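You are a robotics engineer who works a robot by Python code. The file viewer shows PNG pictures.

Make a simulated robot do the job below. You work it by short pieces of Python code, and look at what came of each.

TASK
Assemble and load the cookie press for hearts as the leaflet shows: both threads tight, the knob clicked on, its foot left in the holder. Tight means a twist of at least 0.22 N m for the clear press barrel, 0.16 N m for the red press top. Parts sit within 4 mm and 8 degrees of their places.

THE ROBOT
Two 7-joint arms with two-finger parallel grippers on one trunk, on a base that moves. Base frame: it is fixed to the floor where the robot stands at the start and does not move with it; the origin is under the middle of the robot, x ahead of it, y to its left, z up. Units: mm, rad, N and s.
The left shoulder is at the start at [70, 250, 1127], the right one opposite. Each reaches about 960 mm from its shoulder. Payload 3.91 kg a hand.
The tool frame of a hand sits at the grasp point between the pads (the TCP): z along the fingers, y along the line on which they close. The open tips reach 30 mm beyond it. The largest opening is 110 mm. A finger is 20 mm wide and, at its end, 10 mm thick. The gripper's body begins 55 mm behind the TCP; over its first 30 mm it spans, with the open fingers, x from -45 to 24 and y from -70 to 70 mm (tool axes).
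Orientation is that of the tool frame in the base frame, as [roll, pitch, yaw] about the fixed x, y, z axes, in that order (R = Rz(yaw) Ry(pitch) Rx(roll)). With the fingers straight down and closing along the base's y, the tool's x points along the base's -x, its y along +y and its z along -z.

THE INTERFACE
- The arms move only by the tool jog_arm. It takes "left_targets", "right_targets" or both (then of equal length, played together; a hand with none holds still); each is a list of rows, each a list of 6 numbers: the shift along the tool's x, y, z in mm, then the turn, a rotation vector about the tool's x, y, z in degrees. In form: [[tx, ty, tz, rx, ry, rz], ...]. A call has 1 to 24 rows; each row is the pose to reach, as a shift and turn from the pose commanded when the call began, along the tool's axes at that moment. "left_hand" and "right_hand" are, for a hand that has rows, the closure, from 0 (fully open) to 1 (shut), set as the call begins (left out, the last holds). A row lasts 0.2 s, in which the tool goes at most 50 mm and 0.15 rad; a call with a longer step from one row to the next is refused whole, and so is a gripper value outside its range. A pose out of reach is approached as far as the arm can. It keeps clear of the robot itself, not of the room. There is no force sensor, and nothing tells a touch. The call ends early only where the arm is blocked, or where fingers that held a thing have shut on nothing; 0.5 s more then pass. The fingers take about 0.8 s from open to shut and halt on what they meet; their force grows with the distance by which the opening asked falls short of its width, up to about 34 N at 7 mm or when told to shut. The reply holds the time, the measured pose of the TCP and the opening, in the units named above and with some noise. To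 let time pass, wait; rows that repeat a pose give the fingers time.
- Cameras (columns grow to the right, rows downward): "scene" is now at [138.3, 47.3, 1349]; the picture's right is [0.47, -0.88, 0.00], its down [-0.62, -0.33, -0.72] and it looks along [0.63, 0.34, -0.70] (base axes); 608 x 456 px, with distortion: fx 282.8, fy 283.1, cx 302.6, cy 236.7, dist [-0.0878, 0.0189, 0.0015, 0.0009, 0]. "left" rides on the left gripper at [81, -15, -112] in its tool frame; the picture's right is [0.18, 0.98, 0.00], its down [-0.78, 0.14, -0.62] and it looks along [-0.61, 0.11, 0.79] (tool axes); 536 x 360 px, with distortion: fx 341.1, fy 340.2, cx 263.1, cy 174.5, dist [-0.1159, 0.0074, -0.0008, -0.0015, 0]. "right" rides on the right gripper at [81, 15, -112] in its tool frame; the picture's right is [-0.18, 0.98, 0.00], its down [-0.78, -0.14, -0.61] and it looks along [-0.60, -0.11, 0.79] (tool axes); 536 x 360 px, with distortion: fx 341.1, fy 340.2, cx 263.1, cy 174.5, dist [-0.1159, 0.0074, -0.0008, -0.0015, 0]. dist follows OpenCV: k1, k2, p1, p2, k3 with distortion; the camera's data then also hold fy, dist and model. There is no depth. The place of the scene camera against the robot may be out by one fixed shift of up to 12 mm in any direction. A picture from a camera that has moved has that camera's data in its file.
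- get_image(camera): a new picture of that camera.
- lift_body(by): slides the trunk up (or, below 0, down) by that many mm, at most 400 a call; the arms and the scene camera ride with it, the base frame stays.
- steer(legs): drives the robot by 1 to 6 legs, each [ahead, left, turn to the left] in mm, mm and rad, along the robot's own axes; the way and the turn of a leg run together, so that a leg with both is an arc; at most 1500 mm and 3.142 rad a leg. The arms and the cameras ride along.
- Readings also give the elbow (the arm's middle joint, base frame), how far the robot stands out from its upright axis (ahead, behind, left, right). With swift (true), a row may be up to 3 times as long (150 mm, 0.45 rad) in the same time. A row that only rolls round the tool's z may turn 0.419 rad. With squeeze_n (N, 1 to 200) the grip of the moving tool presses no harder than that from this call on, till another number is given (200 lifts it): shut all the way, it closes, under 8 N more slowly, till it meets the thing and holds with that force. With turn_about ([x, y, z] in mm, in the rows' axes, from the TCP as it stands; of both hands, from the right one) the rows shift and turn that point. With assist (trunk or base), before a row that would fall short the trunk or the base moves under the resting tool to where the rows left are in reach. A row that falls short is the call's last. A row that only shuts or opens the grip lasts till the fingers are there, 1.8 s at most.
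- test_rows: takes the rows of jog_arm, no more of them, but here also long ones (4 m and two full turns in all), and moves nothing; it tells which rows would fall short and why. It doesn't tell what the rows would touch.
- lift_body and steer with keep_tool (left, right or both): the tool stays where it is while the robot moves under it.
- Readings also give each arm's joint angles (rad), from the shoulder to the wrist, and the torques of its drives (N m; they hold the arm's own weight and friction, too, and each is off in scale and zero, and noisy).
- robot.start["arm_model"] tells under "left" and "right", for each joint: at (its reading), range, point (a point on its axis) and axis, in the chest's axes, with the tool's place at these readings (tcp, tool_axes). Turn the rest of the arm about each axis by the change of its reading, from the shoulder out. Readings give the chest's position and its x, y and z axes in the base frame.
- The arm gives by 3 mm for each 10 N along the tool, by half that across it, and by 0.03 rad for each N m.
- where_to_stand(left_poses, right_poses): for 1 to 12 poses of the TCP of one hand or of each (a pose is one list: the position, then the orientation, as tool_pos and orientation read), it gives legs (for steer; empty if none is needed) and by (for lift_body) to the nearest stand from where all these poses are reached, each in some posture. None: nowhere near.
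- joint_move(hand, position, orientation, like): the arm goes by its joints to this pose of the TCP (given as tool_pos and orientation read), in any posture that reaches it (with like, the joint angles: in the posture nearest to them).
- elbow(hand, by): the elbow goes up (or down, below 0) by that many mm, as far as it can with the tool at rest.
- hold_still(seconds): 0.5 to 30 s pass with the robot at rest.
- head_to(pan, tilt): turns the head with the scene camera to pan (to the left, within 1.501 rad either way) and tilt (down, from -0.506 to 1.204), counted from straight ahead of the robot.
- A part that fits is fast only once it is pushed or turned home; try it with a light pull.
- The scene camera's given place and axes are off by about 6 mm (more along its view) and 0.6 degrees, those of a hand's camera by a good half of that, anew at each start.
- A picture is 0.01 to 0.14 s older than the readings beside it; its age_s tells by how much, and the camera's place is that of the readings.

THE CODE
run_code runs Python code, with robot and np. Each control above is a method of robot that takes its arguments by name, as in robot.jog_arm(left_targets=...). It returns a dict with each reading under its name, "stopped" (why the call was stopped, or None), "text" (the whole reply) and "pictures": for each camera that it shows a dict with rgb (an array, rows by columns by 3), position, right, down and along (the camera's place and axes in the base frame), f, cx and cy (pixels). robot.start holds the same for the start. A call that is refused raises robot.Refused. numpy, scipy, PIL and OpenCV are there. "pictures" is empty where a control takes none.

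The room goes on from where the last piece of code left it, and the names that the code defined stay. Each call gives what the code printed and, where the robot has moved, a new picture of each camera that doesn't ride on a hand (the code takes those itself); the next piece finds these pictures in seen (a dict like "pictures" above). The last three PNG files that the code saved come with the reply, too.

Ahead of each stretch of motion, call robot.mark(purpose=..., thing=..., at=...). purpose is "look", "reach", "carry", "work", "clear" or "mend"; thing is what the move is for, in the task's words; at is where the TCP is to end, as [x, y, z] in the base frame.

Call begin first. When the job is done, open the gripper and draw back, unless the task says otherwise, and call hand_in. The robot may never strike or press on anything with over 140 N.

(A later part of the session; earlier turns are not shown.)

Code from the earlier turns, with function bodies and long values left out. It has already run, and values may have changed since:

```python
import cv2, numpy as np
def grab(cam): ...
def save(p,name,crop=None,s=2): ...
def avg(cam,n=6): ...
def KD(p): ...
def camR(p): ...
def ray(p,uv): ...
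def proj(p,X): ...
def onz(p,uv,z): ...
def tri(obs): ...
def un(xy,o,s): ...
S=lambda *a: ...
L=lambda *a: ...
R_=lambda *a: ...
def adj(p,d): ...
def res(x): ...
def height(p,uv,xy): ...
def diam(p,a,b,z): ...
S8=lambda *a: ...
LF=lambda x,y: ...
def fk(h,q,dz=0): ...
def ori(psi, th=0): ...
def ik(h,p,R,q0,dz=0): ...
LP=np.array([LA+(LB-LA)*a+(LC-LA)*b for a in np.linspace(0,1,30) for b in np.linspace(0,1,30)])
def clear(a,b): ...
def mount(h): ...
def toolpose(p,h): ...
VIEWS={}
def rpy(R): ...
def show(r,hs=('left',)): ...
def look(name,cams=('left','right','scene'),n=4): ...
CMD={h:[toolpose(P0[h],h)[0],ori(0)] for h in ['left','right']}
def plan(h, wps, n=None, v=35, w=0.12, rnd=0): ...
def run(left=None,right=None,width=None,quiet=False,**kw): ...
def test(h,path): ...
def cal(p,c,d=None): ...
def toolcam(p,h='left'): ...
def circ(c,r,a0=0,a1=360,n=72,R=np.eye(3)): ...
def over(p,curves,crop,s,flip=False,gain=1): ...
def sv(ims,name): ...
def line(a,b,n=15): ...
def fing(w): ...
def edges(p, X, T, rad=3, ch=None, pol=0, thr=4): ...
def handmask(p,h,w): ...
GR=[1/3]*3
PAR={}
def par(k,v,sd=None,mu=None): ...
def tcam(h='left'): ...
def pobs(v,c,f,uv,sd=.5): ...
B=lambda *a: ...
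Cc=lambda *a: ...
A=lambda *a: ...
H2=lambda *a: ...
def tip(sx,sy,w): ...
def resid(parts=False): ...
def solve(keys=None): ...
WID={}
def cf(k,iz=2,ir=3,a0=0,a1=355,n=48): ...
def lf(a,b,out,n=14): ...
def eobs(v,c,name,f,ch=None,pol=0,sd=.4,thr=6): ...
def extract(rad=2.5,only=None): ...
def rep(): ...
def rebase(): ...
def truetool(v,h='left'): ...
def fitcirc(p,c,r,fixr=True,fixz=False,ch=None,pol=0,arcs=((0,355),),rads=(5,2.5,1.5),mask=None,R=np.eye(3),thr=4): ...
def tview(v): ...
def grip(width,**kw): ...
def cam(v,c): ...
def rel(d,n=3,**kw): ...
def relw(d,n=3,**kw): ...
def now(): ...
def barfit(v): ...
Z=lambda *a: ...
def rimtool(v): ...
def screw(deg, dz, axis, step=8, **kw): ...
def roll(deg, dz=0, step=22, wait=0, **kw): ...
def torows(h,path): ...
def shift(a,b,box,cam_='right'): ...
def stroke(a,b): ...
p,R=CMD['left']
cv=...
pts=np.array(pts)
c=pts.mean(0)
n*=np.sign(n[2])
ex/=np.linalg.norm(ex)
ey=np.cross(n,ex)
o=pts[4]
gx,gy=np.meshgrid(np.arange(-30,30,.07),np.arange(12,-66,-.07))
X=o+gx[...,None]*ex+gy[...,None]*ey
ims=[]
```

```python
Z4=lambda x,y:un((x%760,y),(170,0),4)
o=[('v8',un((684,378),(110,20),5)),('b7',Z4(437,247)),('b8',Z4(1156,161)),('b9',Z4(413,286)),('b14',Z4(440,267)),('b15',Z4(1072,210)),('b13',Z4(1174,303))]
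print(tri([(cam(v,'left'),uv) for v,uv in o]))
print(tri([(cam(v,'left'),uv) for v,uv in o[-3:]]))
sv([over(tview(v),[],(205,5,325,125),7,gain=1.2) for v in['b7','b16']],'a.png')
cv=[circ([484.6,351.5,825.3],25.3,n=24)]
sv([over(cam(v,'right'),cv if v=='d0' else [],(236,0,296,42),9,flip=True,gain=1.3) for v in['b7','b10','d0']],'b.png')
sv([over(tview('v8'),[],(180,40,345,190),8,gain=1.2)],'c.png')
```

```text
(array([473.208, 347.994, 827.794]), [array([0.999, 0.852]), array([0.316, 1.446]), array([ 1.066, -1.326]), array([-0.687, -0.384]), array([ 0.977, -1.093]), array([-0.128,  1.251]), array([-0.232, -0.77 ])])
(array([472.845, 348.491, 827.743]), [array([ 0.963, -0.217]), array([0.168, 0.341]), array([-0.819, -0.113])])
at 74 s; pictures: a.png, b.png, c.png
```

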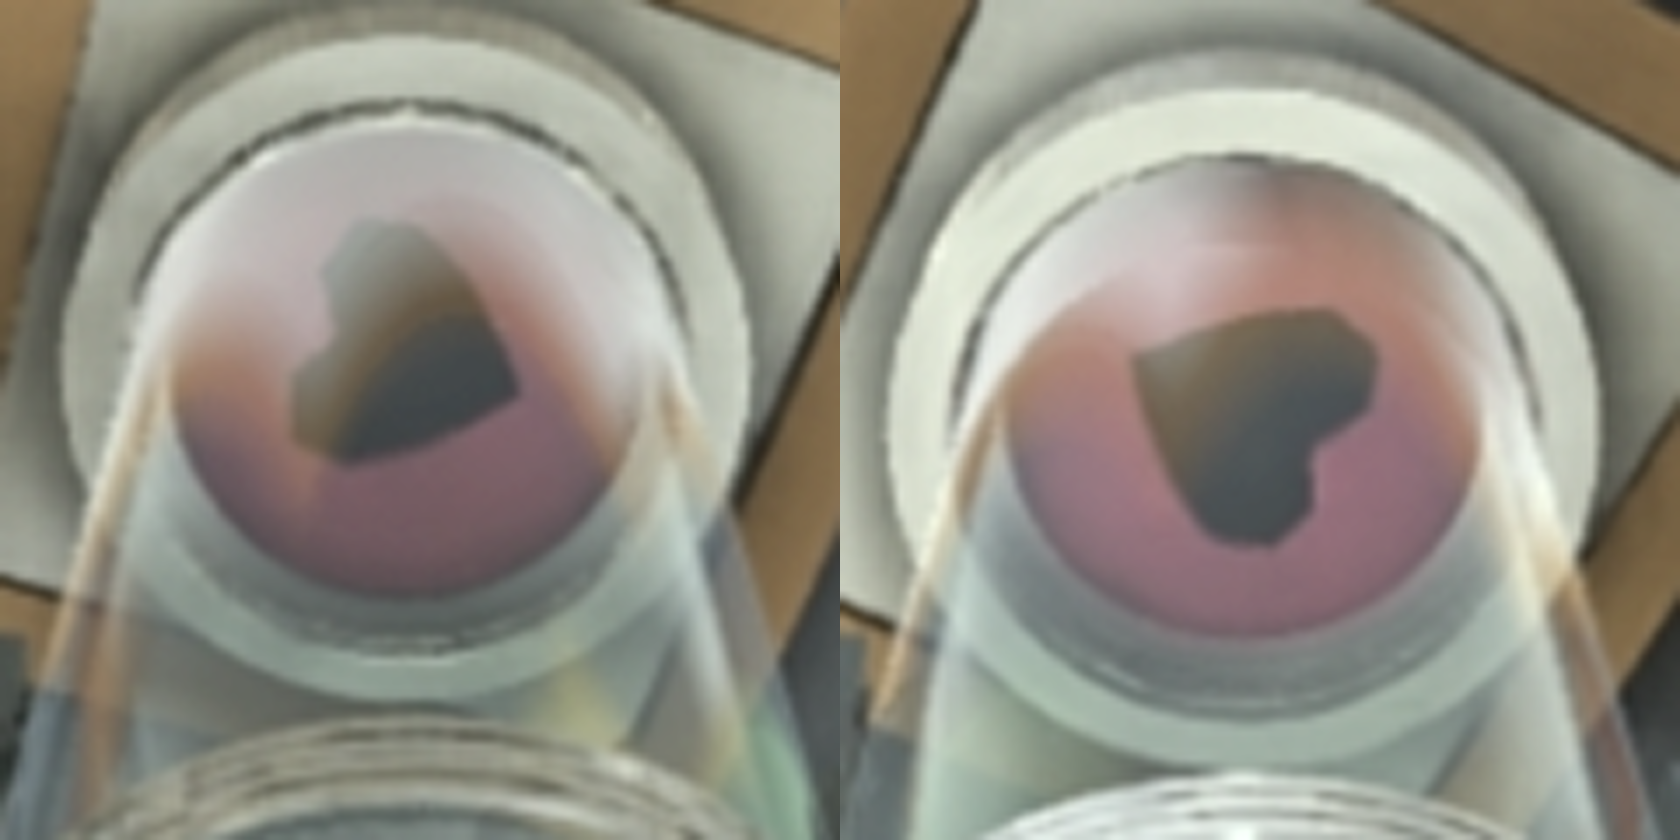

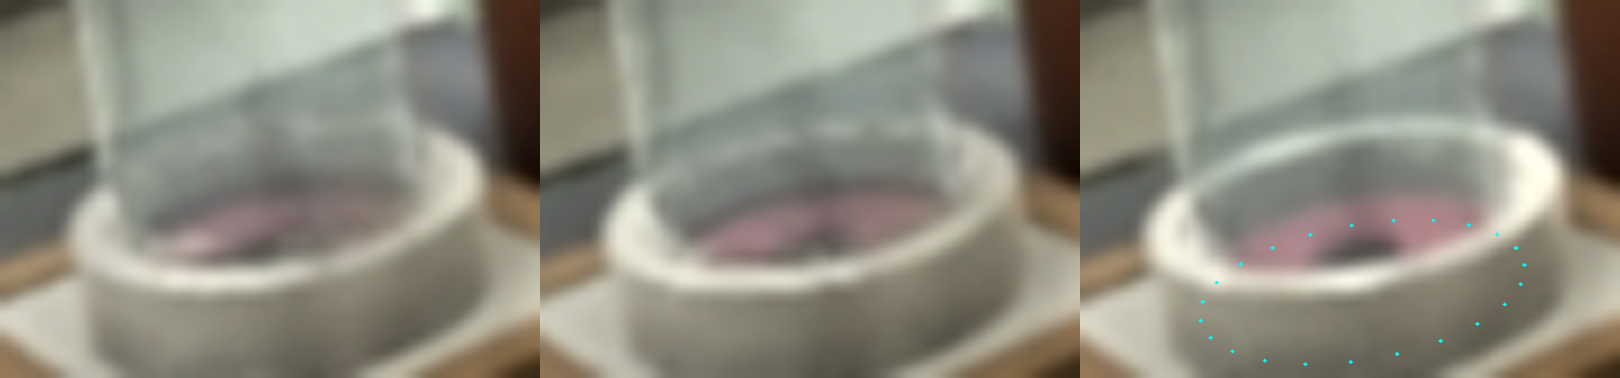

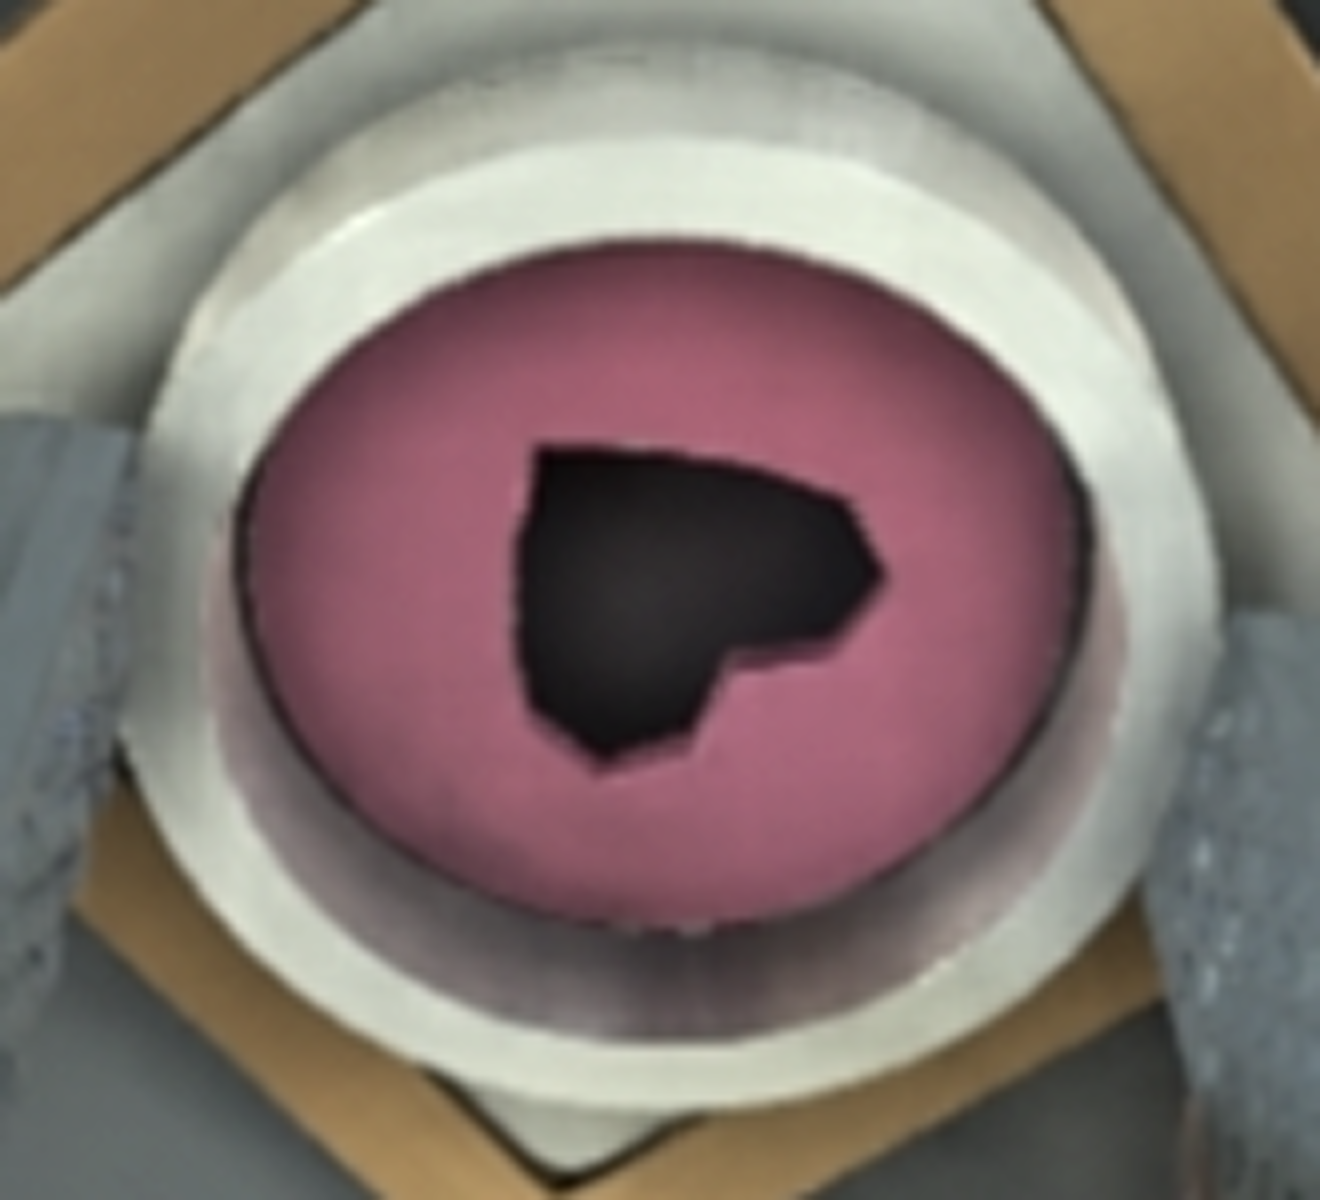

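```python
robot.mark(purpose='reach',thing='dough',at=[554.4,389.8,916])
r=run(plan('left',[((550,387,1000),ori(-14)),((554.7,390,940),ori(-10))],rnd=15),width=58)
V=look('d1');WID['d1']=58
p,R=now();c=R.T@(PAR['dough'][:3]-p);print(c)
x=fitcirc(tview('d1'),c,19.3,fixz=True,fixr=False,ch=[.5,-.5,-.5],pol=-1,arcs=((90,260),))
sv(over(tview('d1'),[circ(x,x[3],n=36),circ(x[:3]+[0,0,83.5],x[3],n=36)],(130,0,440,230),5),'l.png')
```

```text
t 76.5 stopped None chest [3.7, 0.8, 1326.0]
left [555.7, 389.4, 941.1] [3.141, -0.001, 2.97] w 58.1 
  q [0.897, 1.042, -1.178, 1.705, 1.218, -1.415, 0.456] 
  tau [19.51, 11.17, 9.44, 3.43, -0.07, 0.12, -0.04] elbow [245.9, 588.5, 1197.3]
   left at [554.531 390.457 939.435] err [-0.169  0.457 -0.565] mrad [0.475 0.797 3.554]
[ 0.876 -0.563 41.283]
   circle [ 1.725 -0.972 41.283 20.189] n 42 / 43 mad 0.24
at 76 s; pictures: scene, l.png
```

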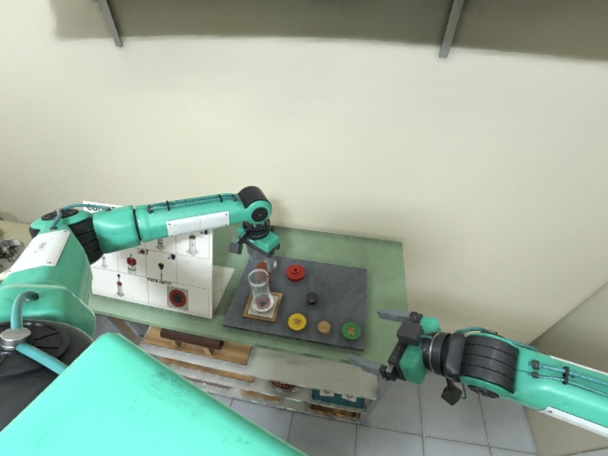

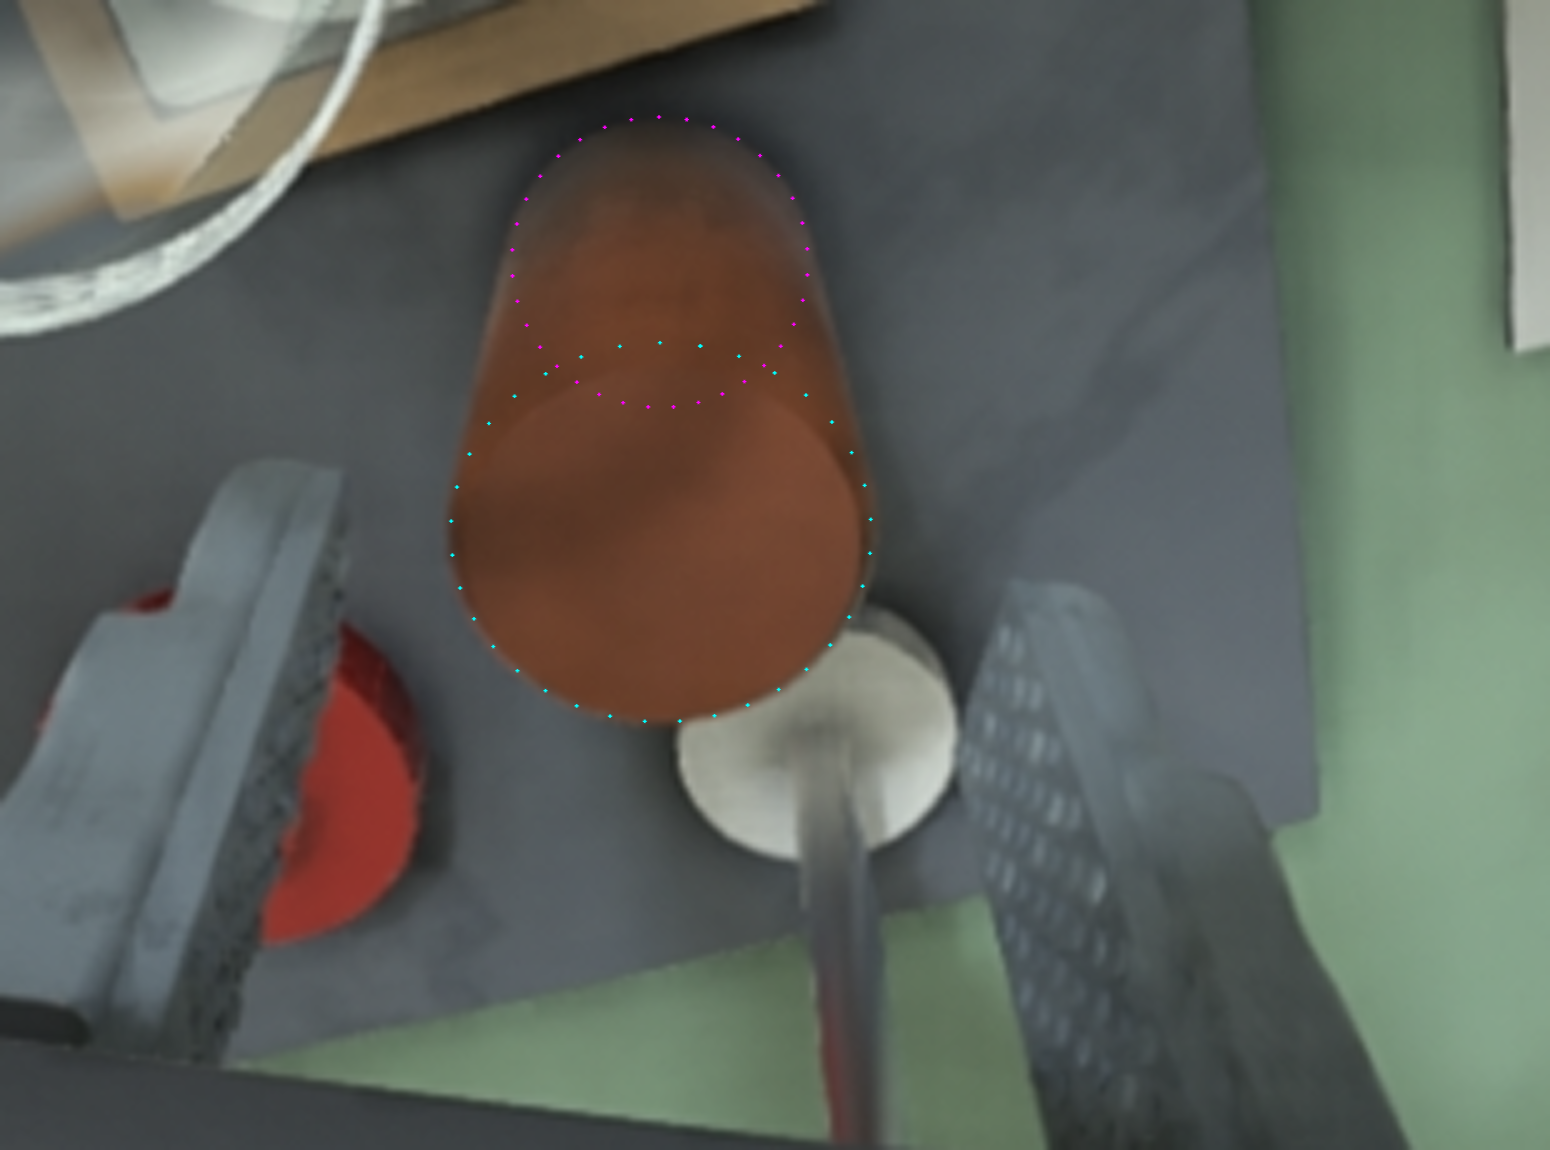

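```python
r=rel([.8,-.6,25],n=3)
r=grip(0,squeeze_n=8)
V=look('d2');WID['d2']=40;ZD=now()[0][2]-815;print('dough bottom at tool z',ZD)
if 36<r['left_width']<44:
    robot.mark(purpose='carry',thing='dough',at=[484.6,351.5,991])
    p=CMD['left'][0]
    r=run(plan('left',[((p[0],p[1],958+ZD+17),None),((492,356,958+ZD+17),None),((485.3,352,958+ZD+9),None)],rnd=18,v=28))
    V=look('d3');WID['d3']=40
    cv=[circ([484.6,351.5,958],26,n=48)]
    sv([over(tview('d2'),[circ([0,0,ZD-3],20.5,n=30)],(190,0,340,200),5,gain=1.3),over(cam('d3','left'),cv,(190,0,340,200),5,gain=1.3)],'l.png')
    sv(over(cam('d3','right'),cv,(220,60,330,200),7,flip=True),'r.png')
```

```text
t 77.4 stopped None chest [3.6, 0.8, 1325.7]
left [554.1, 390.4, 915.1] [3.139, 0.001, 2.97] w 58.1 
  q [0.887, 1.03, -1.22, 1.676, 1.201, -1.361, 0.452] 
  tau [18.86, 11.41, 9.1, 3.12, 0.06, 0.08, -0.09] elbow [245.7, 584.2, 1193.9]
   left at [554.835 389.471 913.711] err [ 1.027 -0.077 -1.289] mrad [ 2.189 -0.12   0.18 ]
t 79.3 stopped None chest [3.8, 0.8, 1325.7]
left [552.9, 390.2, 914.6] [-3.14, -0.006, 2.971] w 41.9 
  q [0.885, 1.03, -1.218, 1.674, 1.208, -1.361, 0.449] 
  tau [19.16, 12.03, 9.08, 3.15, -0.04, 0.09, -0.05] elbow [245.7, 584.2, 1193.9]
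   left at [554.632 389.932 913.961] err [ 0.824  0.384 -1.039] mrad [-0.535  1.684  2.205]
dough bottom at tool z 98.93063069910579
t 81.8 stopped None chest [3.7, 0.8, 1325.6]
left [485.0, 351.5, 1066.9] [-3.14, -0.004, 2.971] w 41.9 
  q [1.026, 1.176, -1.115, 2.068, 1.37, -1.62, 0.668] 
  tau [16.56, 9.48, 9.29, 1.51, 0.01, 0.17, -0.16] elbow [220.5, 611.3, 1248.2]
   left at [ 485.48   351.61  1067.149] err [ 0.18  -0.39   1.219] mrad [-2.004  3.04   2.722]
at 82 s; pictures: scene, l.png, r.png
```

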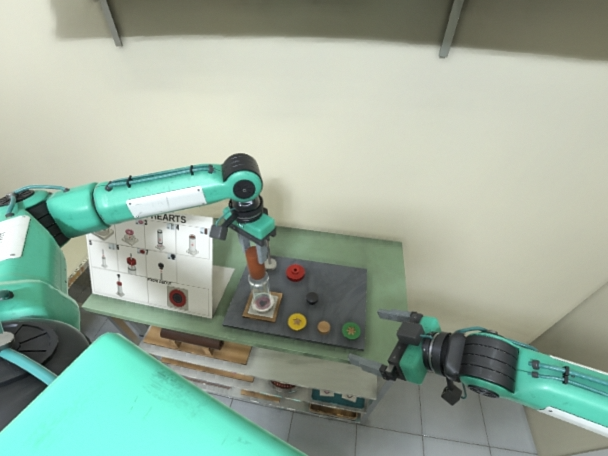

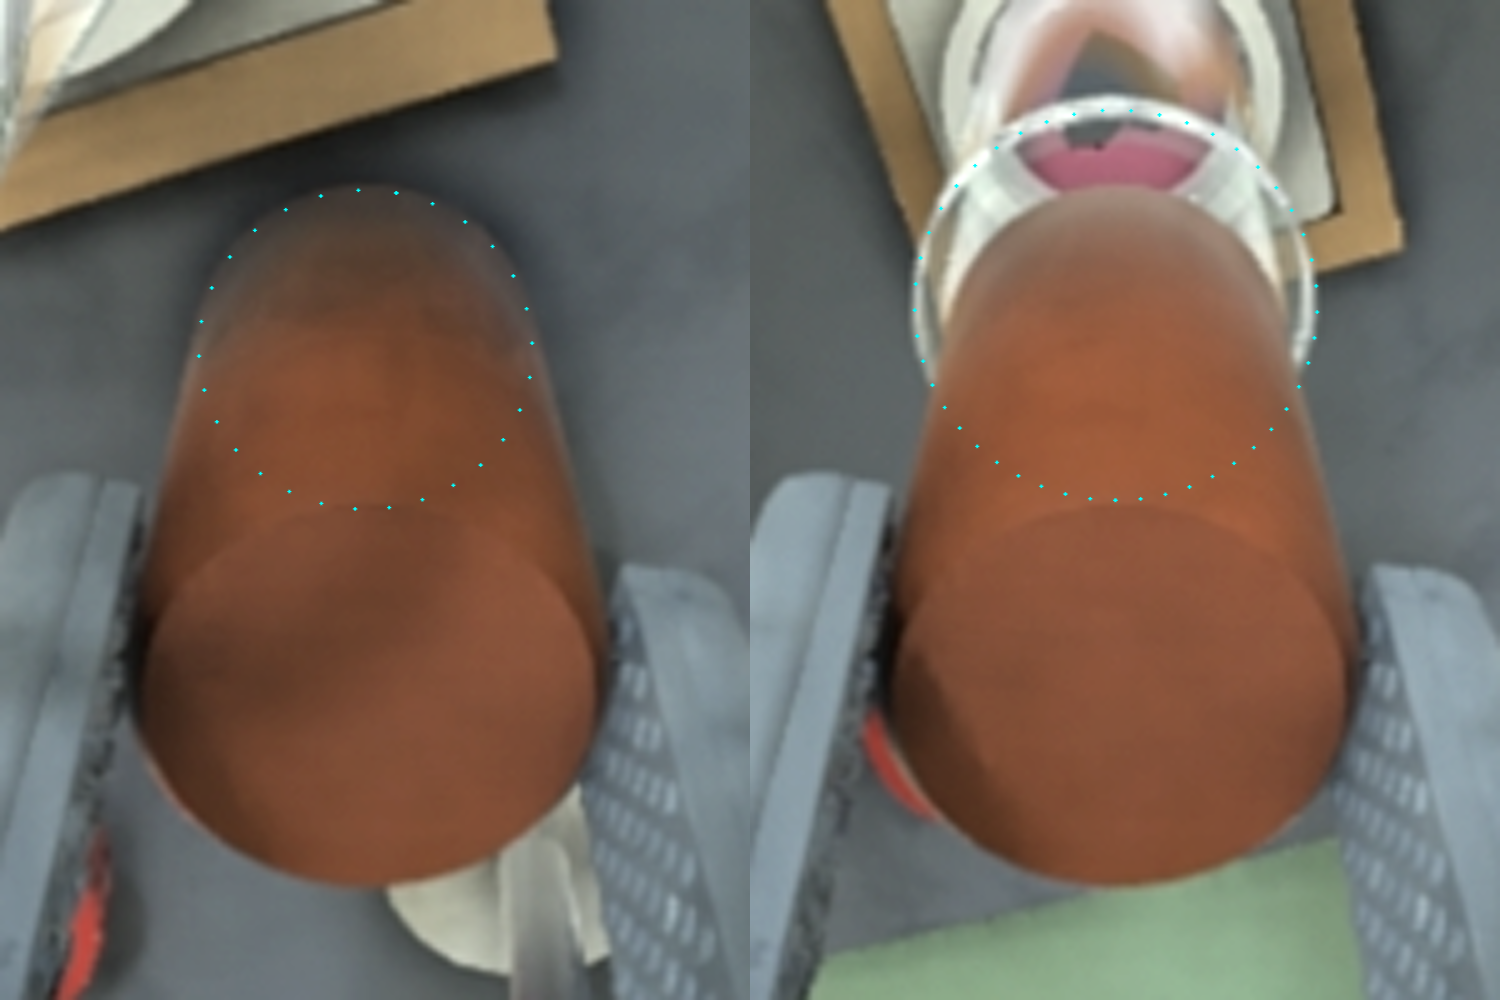

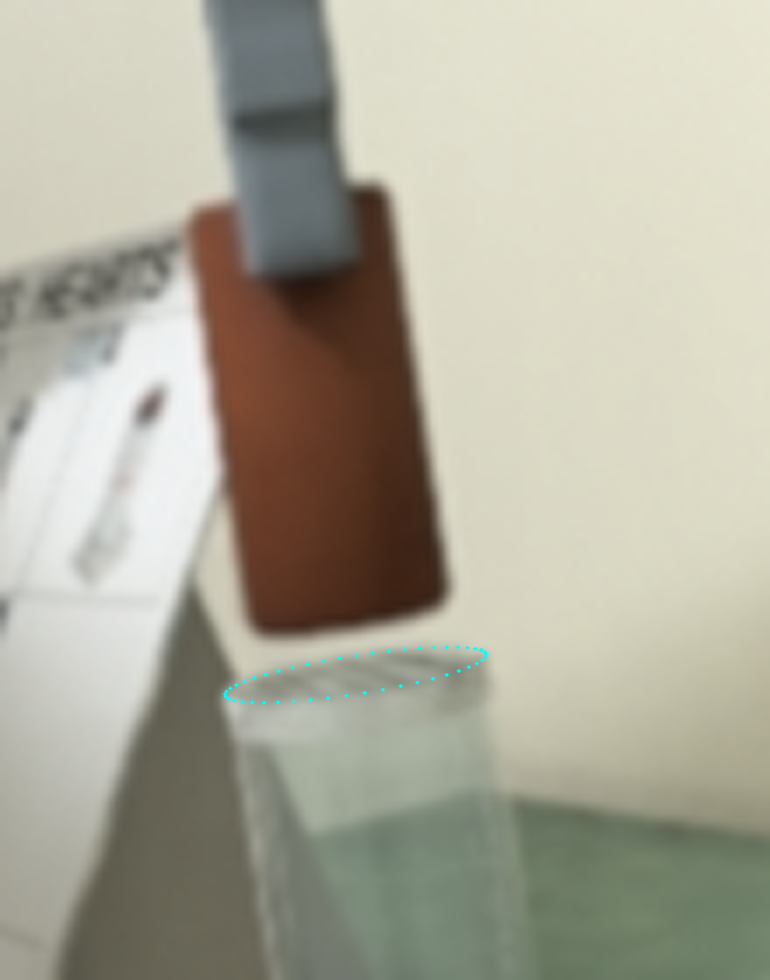

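```python
def bartop(v,arcs=((-100,80),)):
    p,R=now();c=R.T@(np.array([484.6,351.5,950])-p);print(' pred',c)
    return fitcirc(tview(v),c,26.2,fixz=True,ch=GR,pol=-1,arcs=arcs,rads=(3,2,1.5),R=R.T@ori(np.degrees(np.arctan2(-R[0,1],R[1,1]))))
x=bartop('d3')
y=fitcirc(tview('d3'),[0,0,ZD-3],21,fixz=True,ch=[0,.5,.5],pol=1,arcs=((-80,60),),rads=(3,2))
d=x[:2]-y[:2];print(d)
if np.linalg.norm(d)<1.6:
    p,R=CMD['left'];dz=now()[0][2]-990
    r=run([(p+R@[d[0]*.7,d[1]*.7,z],R) for z in[4,10,17,28,42,56,68,dz]])
    V=look('d4');WID['d4']=42
    sv([over(tview('d4'),[],(190,0,340,200),5,gain=1.3),over(cam('d4','right'),[],(220,0,330,140),7,flip=True)],'l.png')
```

```text
pred [  0.475  -0.103 116.677]
   circle [  0.214  -0.261 116.677  26.2  ] n 44 / 46 mad 0.13
   circle [-0.038  0.024 95.931 21.   ] n 28 / 36 mad 0.12
[ 0.251 -0.285]
t 83.8 stopped None chest [3.4, 0.7, 1325.6]
left [484.4, 351.6, 988.4] [-3.141, -0.001, 2.969] w 41.9 
  q [0.904, 1.148, -1.173, 2.009, 1.241, -1.484, 0.651] 
  tau [16.37, 11.72, 8.66, 2.92, -0.04, 0.06, -0.03] elbow [218.1, 607.3, 1222.0]
   left at [485.007 352.147 989.917] err [-0.085  0.313  0.661] mrad [0.578 1.016 2.085]
at 84 s; pictures: scene, l.png
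```

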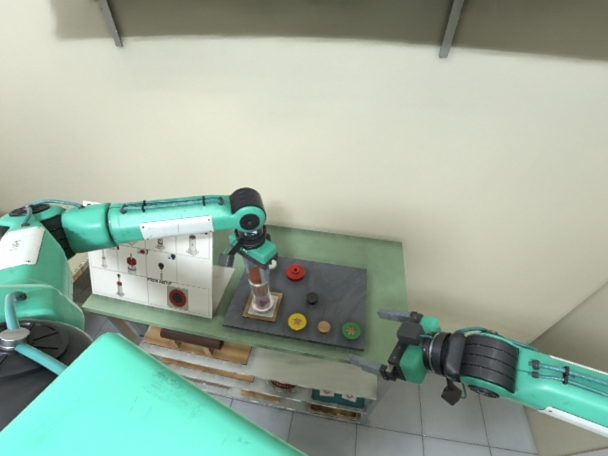

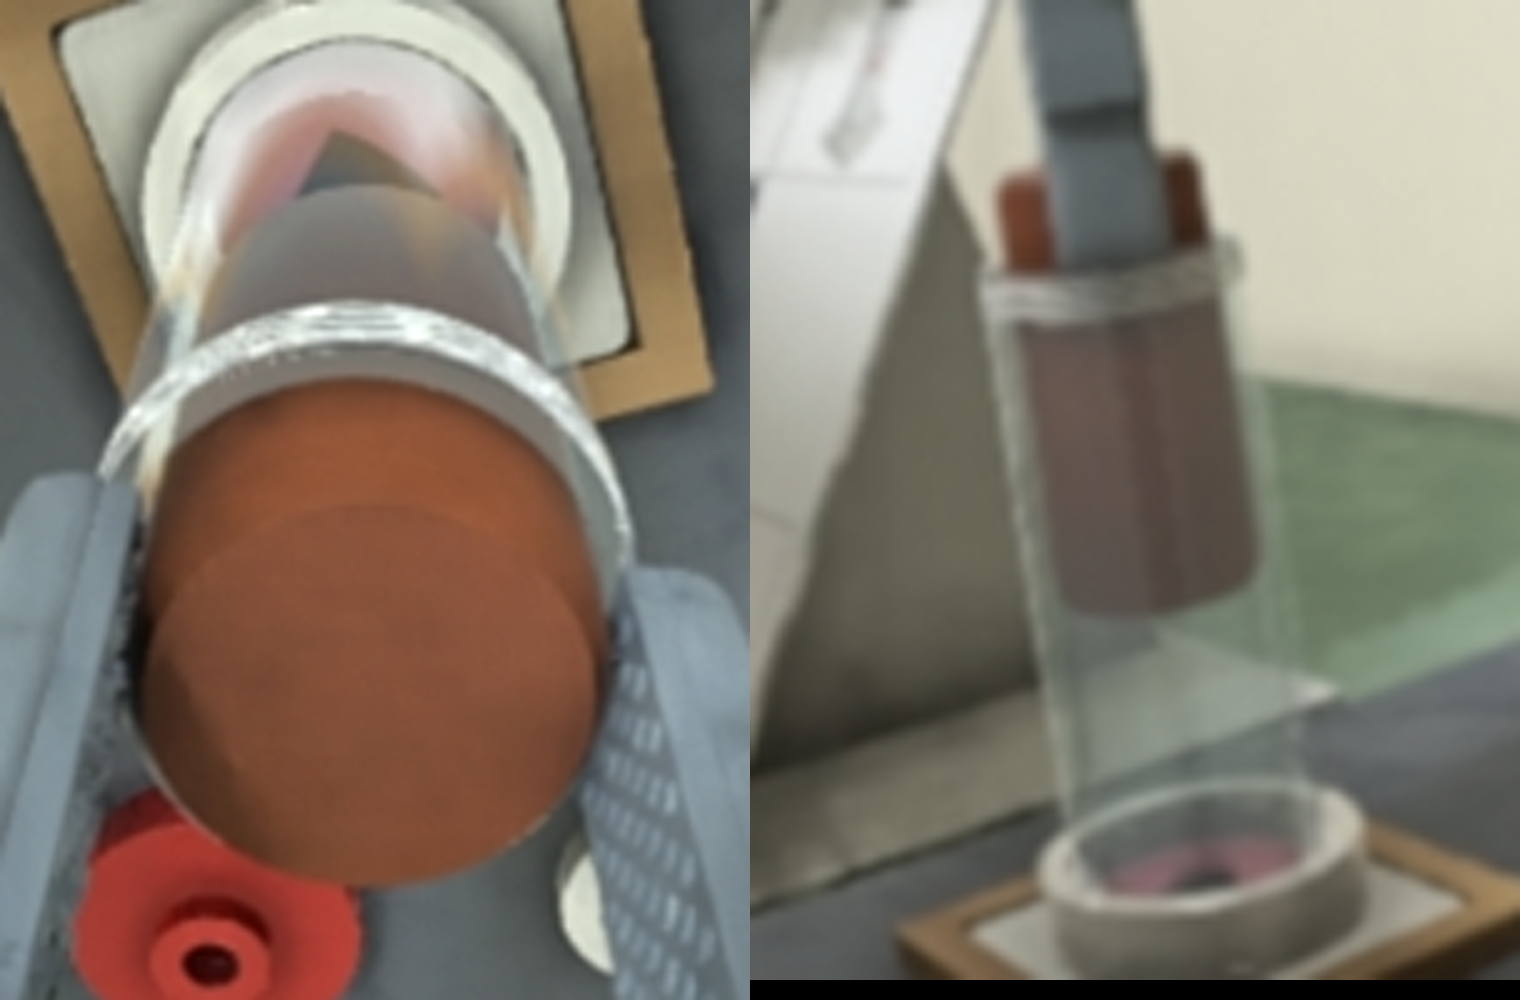

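```python
robot.mark(purpose='clear',thing='dough',at=[484.6,351.5,990])
r=grip(52)
V=look('d5');WID['d5']=52
sv([over(tview('d5'),[],(190,0,340,200),5,gain=1.3),over(cam('d5','right'),[circ([484.6,351.5,912.2],19.3,n=24)],(220,0,330,140),7,flip=True)],'l.png')
for v,c in[('start','left'),('lifted','left'),('d0','left'),('d1','left'),('v1','right')]: eobs(v,c,'pist',cf('pist'),GR,-1,.5)
eobs('d0','left','cap',cf('cap'),[1,-.3,-.3],-1,.6);eobs('d0','left','rimo',cf('rim'),GR,-1)
for rad in(3,2):
    extract(rad,['start','lifted','d0','d1','v1']);SD=solve()
for k in ['cal_left','rim','pist','cap']: print(k,PAR[k],SD[k].round(1))
print(height(cam('v1','right'),Cc(530,830),PAR['pist']))
LP=LP+[3,0,-7]
q,e=ik('left',np.array([625,414,945.]),ori(-10),np.array(r['left_joint angles']),200);t,_,pts=fk('left',q,200);print(pts[3],clear(pts[3],pts[5]),clear(pts[5],t))
```

```text
t 84.4 stopped None chest [3.4, 0.7, 1325.6]
left [484.6, 351.9, 988.4] [-3.141, 0.001, 2.969] w 51.5 
  q [0.904, 1.15, -1.173, 2.009, 1.241, -1.482, 0.649] 
  tau [16.71, 11.54, 8.53, 2.96, -0.09, -0.01, -0.05] elbow [218.1, 607.3, 1222.0]
   left at [485.164 352.449 989.858] err [0.071 0.615 0.602] mrad [-0.22   0.514  1.978]
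cal_left [-0.467  1.303  7.032  1.982  1.656  5.331] [0.2 0.4 0.6 1.4 1.2 1. ]
rim [484.466 351.352 838.334  32.024  26.46 ] [0.3 0.2 0.6 0.  0. ]
pist [625.377 414.563 825.626  21.697] [0.4 0.3 0.7 0.1]
cap [631.389 321.879 830.082  29.883 847.     11.5  ] [ 0.3  0.3  0.6  0.1 30.  30. ]
[625.048 414.713 948.495]
[ 287.427  555.856 1191.978] 103.7804693082285 134.45962339689027
at 84 s; pictures: scene, l.png
```

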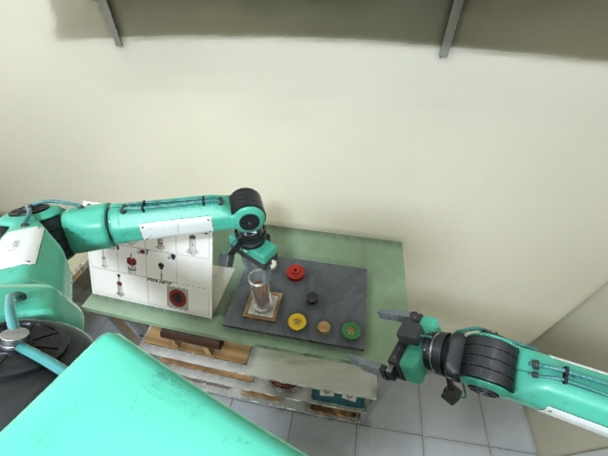

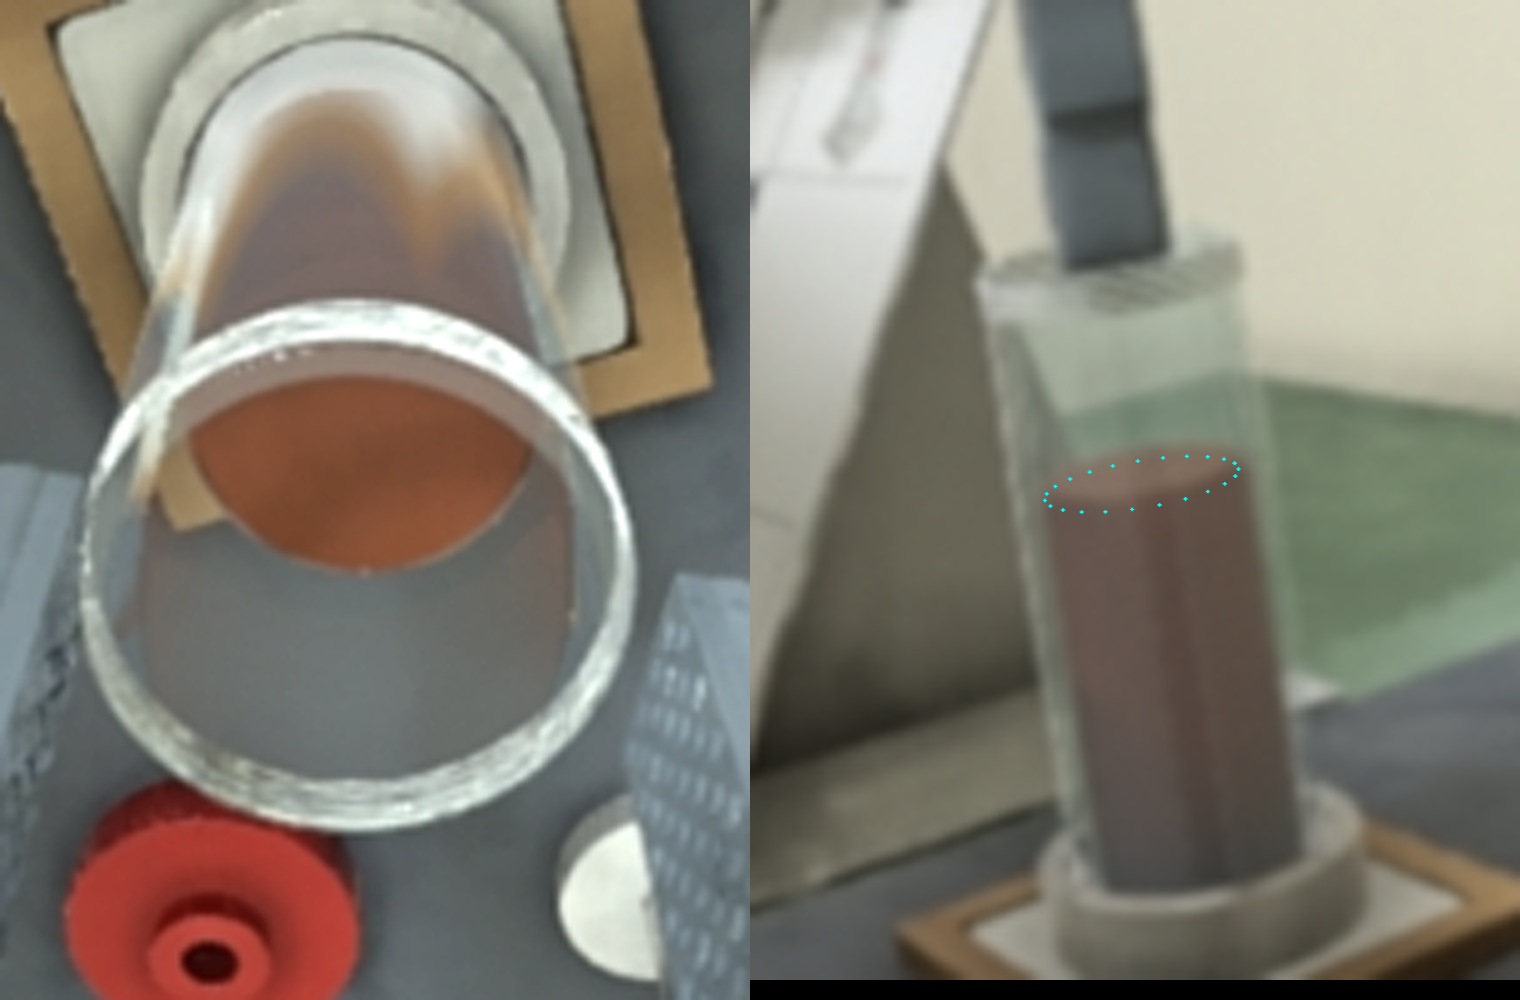

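```python
robot.mark(purpose='reach',thing='plunger',at=[625.4,414.6,943])
r=run(plan('left',[((492,355,1006),None),((615,410,1002),None),((625.4,414.4,986),None)],rnd=12,v=30),width=30)
V=look('p1');WID['p1']=30
p,R=now();c=R.T@(PAR['pist'][:3]-p);print(c)
x=fitcirc(tview('p1'),c,21.7,fixz=True,ch=GR,pol=-1)
sv([over(cam('p1','left'),[circ(PAR['pist'],21.7,n=30),circ(np.r_[PAR['pist'][:2],948.5],3,n=9)],(190,0,340,200),5),over(cam('p1','right'),[],(160,20,260,160),7,flip=True)],'l.png')
```

```text
t 86.2 stopped None chest [4.7, 0.5, 1327.3]
left [624.6, 413.0, 987.5] [-3.138, 0.0, 2.968] w 30.5 
  q [1.031, 0.958, -1.155, 1.494, 1.276, -1.506, 0.305] 
  tau [21.85, 10.15, 9.47, 2.92, -0.11, 0.17, -0.02] elbow [285.8, 565.2, 1207.3]
   left at [624.517 413.531 987.596] err [-0.883 -0.869  1.596] mrad [-3.784  0.044 -0.686]
[ -0.318   1.792 161.567]
   circle [ -0.391   1.392 161.567  21.7  ] n 78 / 89 mad 0.17
at 86 s; pictures: scene, l.png
```

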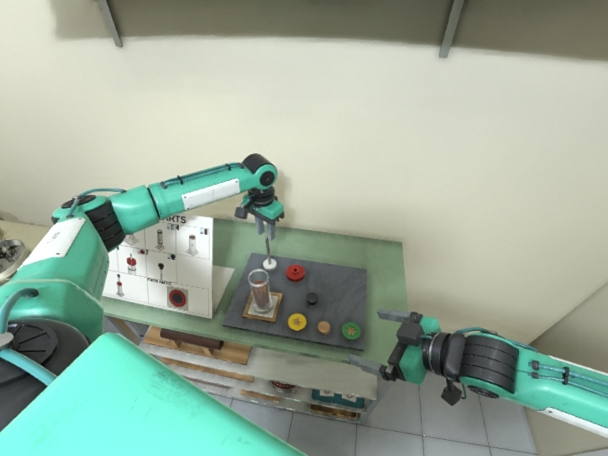

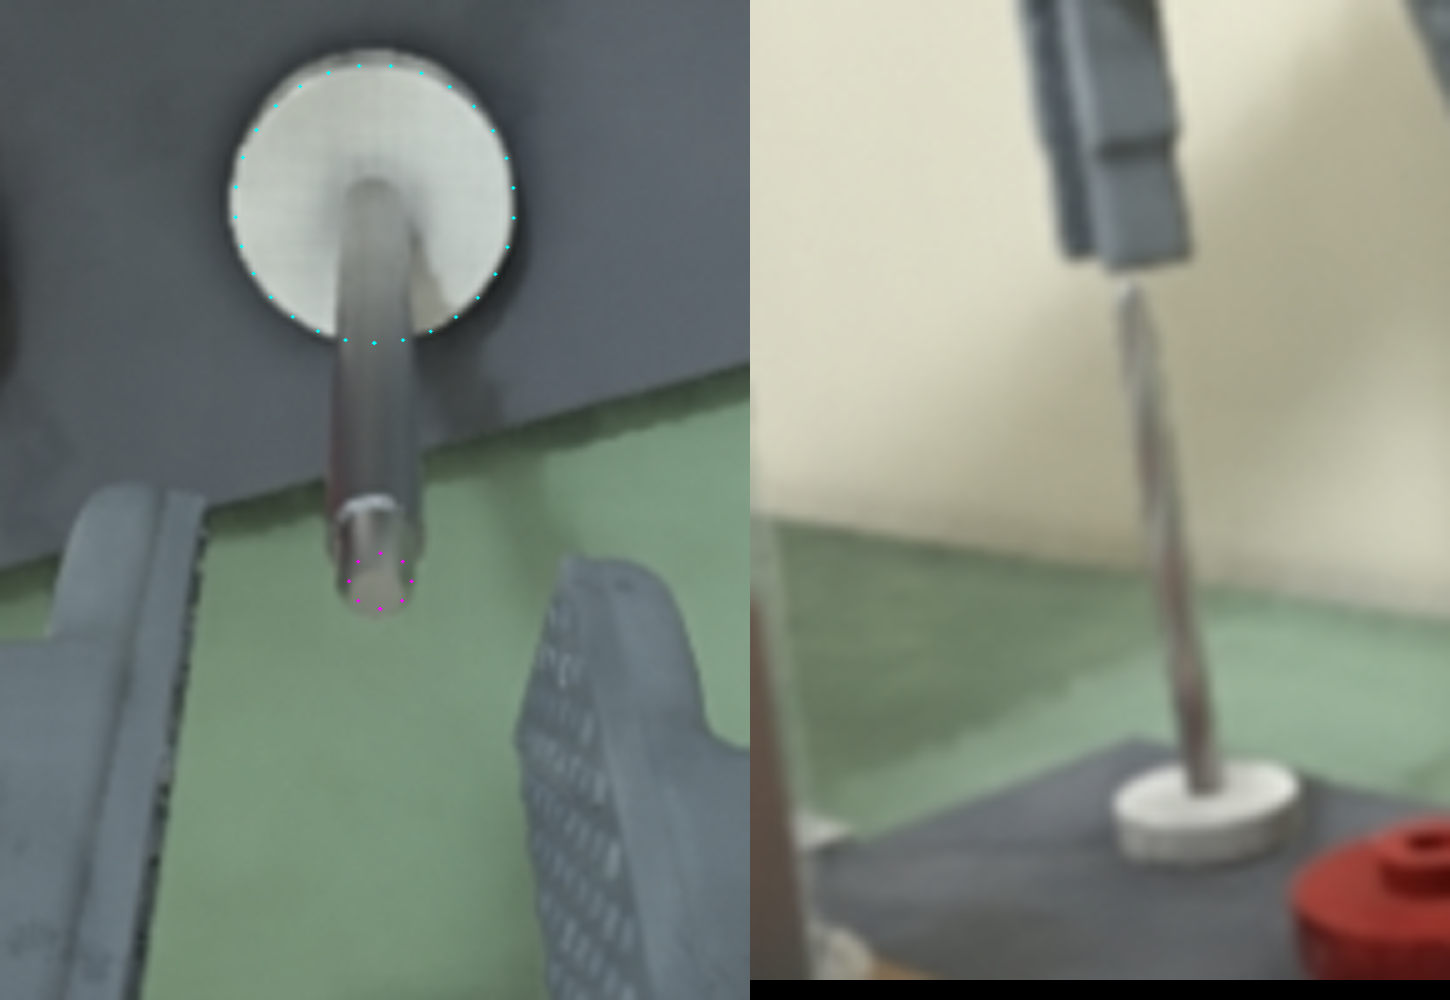

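```python
r=rel([-.5,.3,45],n=4)
r=grip(0,squeeze_n=15)
V=look('p2');WID['p2']=9;ZP=now()[0][2]-815.3;print('piston bottom at tool z',ZP)
x=fitcirc(tview('p2'),[0,0,ZP-10.3],21.7,fixz=True,ch=GR,pol=-1)
if 5<r['left_width']<12:
    robot.mark(purpose='carry',thing='plunger',at=[484.6,351.5,914+ZP])
    p=CMD['left'][0]
    r=run(plan('left',[((p[0],p[1],p[2]+60),None),((565,388,958+ZP+20),None),((492,355,958+ZP+16),None),((485.2,351.7,958+ZP+5),None)],rnd=18,v=28))
    V=look('p3');WID['p3']=9
    x=bartop('p3');y=fitcirc(tview('p3'),[0,0,ZP-10.3],21.7,fixz=True,ch=GR,pol=-1,rads=(3,2))
    sv([over(tview('p3'),[circ(x,26.2,n=30),circ(y,21.7,n=30)],(210,0,320,130),8),over(cam('p3','right'),[],(225,80,315,210),8,flip=True)],'l.png')
```

```text
t 87.4 stopped None chest [4.6, 0.4, 1327.3]
left [626.6, 414.3, 942.9] [-3.138, 0.002, 2.968] w 30.5 
  q [0.976, 0.93, -1.168, 1.438, 1.241, -1.433, 0.284] 
  tau [21.82, 10.45, 9.19, 3.15, -0.09, 0.1, -0.02] elbow [284.4, 559.9, 1190.6]
   left at [626.257 415.116 943.046] err [0.312 0.508 2.046] mrad [-3.209 -2.993  0.779]
t 88.9 stopped None chest [4.6, 0.5, 1327.3]
left [626.2, 414.2, 942.6] [3.139, 0.0, 2.968] w 9.7 
  q [0.976, 0.929, -1.169, 1.44, 1.236, -1.436, 0.288] 
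  tau [22.66, 10.86, 9.35, 3.0, 0.01, 0.07, -0.08] elbow [285.8, 560.3, 1192.3]
   left at [626.076 414.532 942.241] err [ 0.131 -0.077  1.241] mrad [ 3.409 -0.476 -0.738]
piston bottom at tool z 126.77057917475474
   circle [ -0.076  -0.26  116.471  21.7  ] n 81 / 89 mad 0.1
t 91.4 stopped None chest [3.6, 1.3, 1326.7]
left [486.9, 351.9, 1091.0] [3.137, 0.0, 2.968] w 9.7 
  q [1.063, 1.18, -1.096, 2.077, 1.4, -1.662, 0.67] 
  tau [17.44, 9.59, 9.42, 1.6, 0.05, 0.04, -0.07] elbow [223.3, 614.4, 1251.8]
   left at [ 485.994  352.544 1088.729] err [ 0.794  0.844 -1.042] mrad [ 3.005 -1.539 -0.042]
 pred [  1.994  -1.714 139.508]
   circle [  1.255  -2.629 139.508  26.2  ] n 46 / 46 mad 0.28
   circle [ -0.013  -0.224 116.471  21.7  ] n 67 / 89 mad 0.11
at 91 s; pictures: scene, l.png
```

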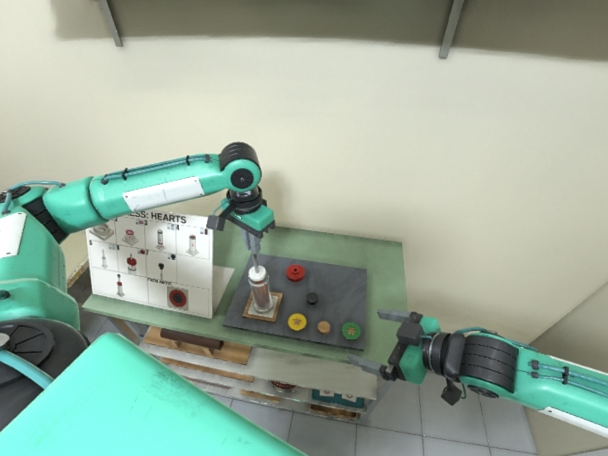

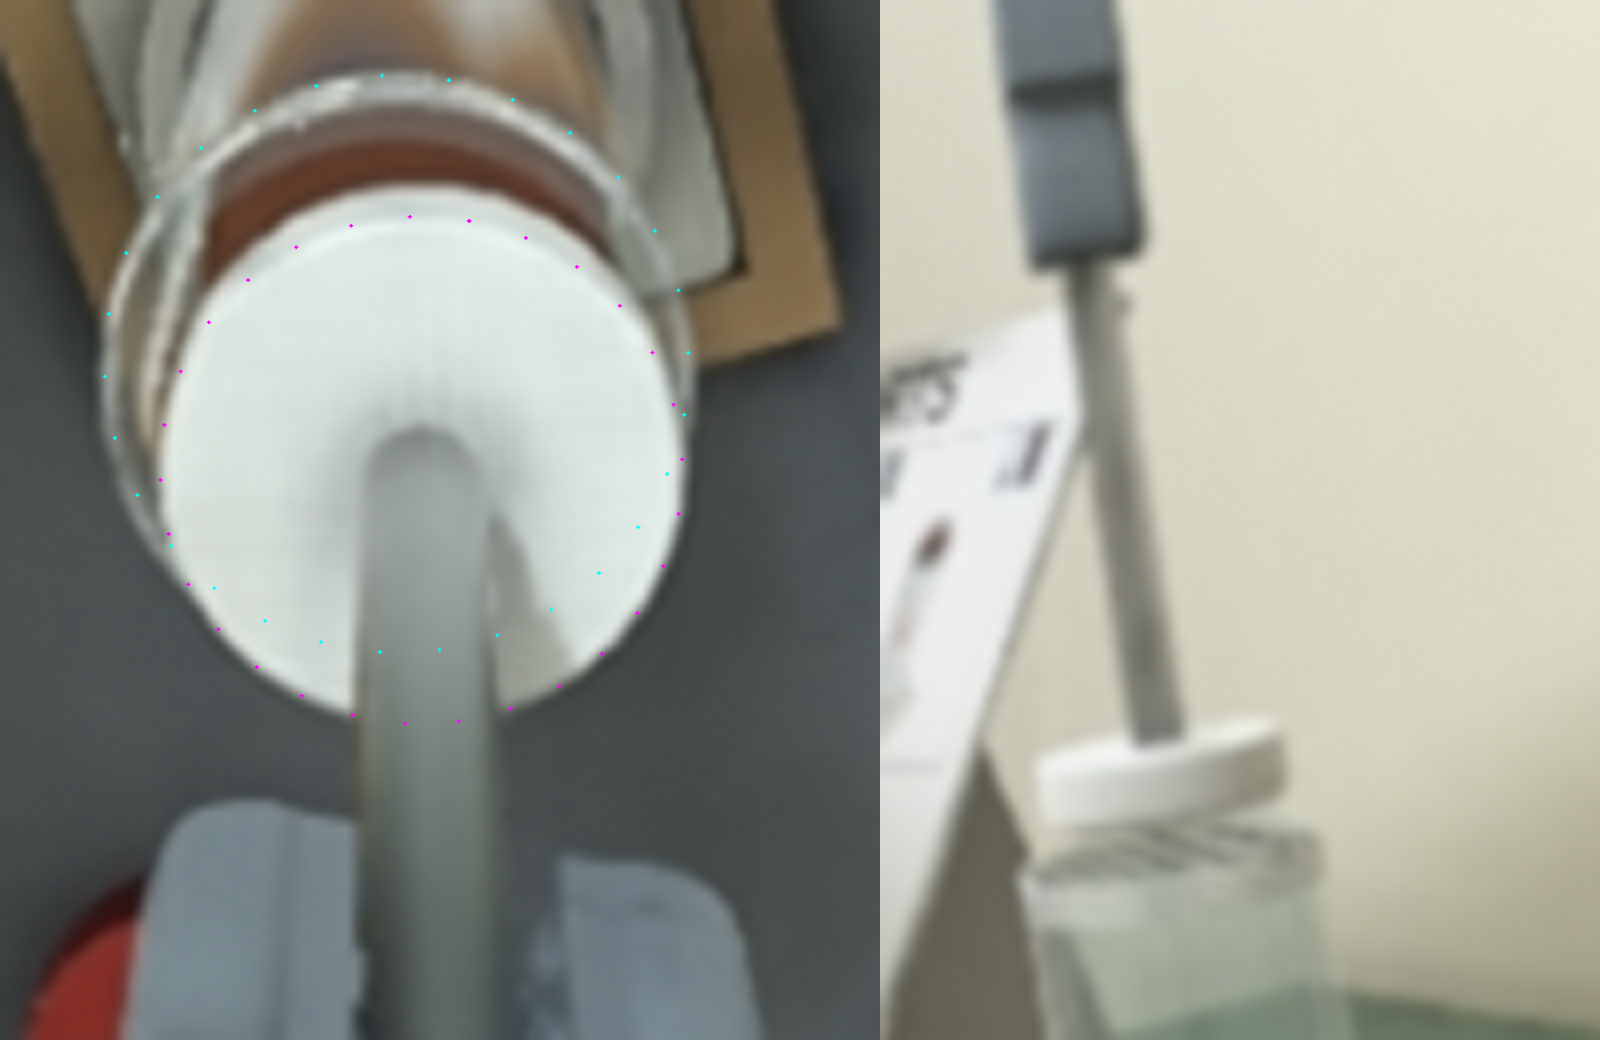

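```python
xi=fitcirc(tview('d5'),[0,0,31],22.3,fixz=True,fixr=False,ch=[0,0,1],pol=1,arcs=((-55,35),),rads=(3,2))
xo=fitcirc(tview('d5'),[0,0,31.5],26.1,fixz=True,fixr=False,ch=GR,pol=-1,arcs=((75,265),),rads=(3,2))
print('inner r',xi[0]+xi[3]-xo[0])
r=rel([.8,-1.7,2],n=2)
def pis(v):
    V=look(v);WID[v]=9
    x=bartop(v);y=fitcirc(tview(v),[0,0,ZP-.5],21.7,fixz=True,ch=GR,pol=-1,rads=(3,2),arcs=((-55,35),))
    z=fitcirc(tview(v),x[:3]-[0,0,8],xi[0]+xi[3]-xo[0],fixz=True,ch=[0,0,1],pol=1,arcs=((-50,30),),rads=(1.5,1.5))
    sv([over(tview(v),[circ(x,26.2,n=30),circ(y,21.7,n=30),circ(z,z[3],n=30)],(210,0,320,130),8),over(cam(v,'right'),[],(225,60,315,190),8,flip=True)],'l.png')
pis('p4')
```

```text
circle [ 0.579 -1.441 31.    22.192] n 22 / 23 mad 0.05
   circle [ 0.084 -1.397 31.5   25.402] n 44 / 48 mad 0.14
inner r 22.68713313156041
t 92.0 stopped None chest [3.7, 1.3, 1326.7]
left [484.9, 351.6, 1088.6] [3.139, 0.0, 2.968] w 9.7 
  q [1.058, 1.18, -1.1, 2.08, 1.398, -1.656, 0.674] 
  tau [17.07, 9.17, 9.08, 1.79, -0.07, 0.07, -0.01] elbow [223.3, 614.4, 1251.8]
   left at [ 484.224  350.053 1088.375] err [ 0.107 -0.112  0.605] mrad [ 2.397 -0.9   -1.538]
 pred [  0.307   0.09  138.138]
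   circle [  0.228  -0.709 138.138  26.2  ] n 46 / 46 mad 0.14
   circle [  0.13   -0.24  126.271  21.7  ] n 23 / 23 mad 0.02
   circle [ -0.021  -0.425 130.138  22.687] n 21 / 21 mad 0.1
at 92 s; pictures: scene, l.png
```

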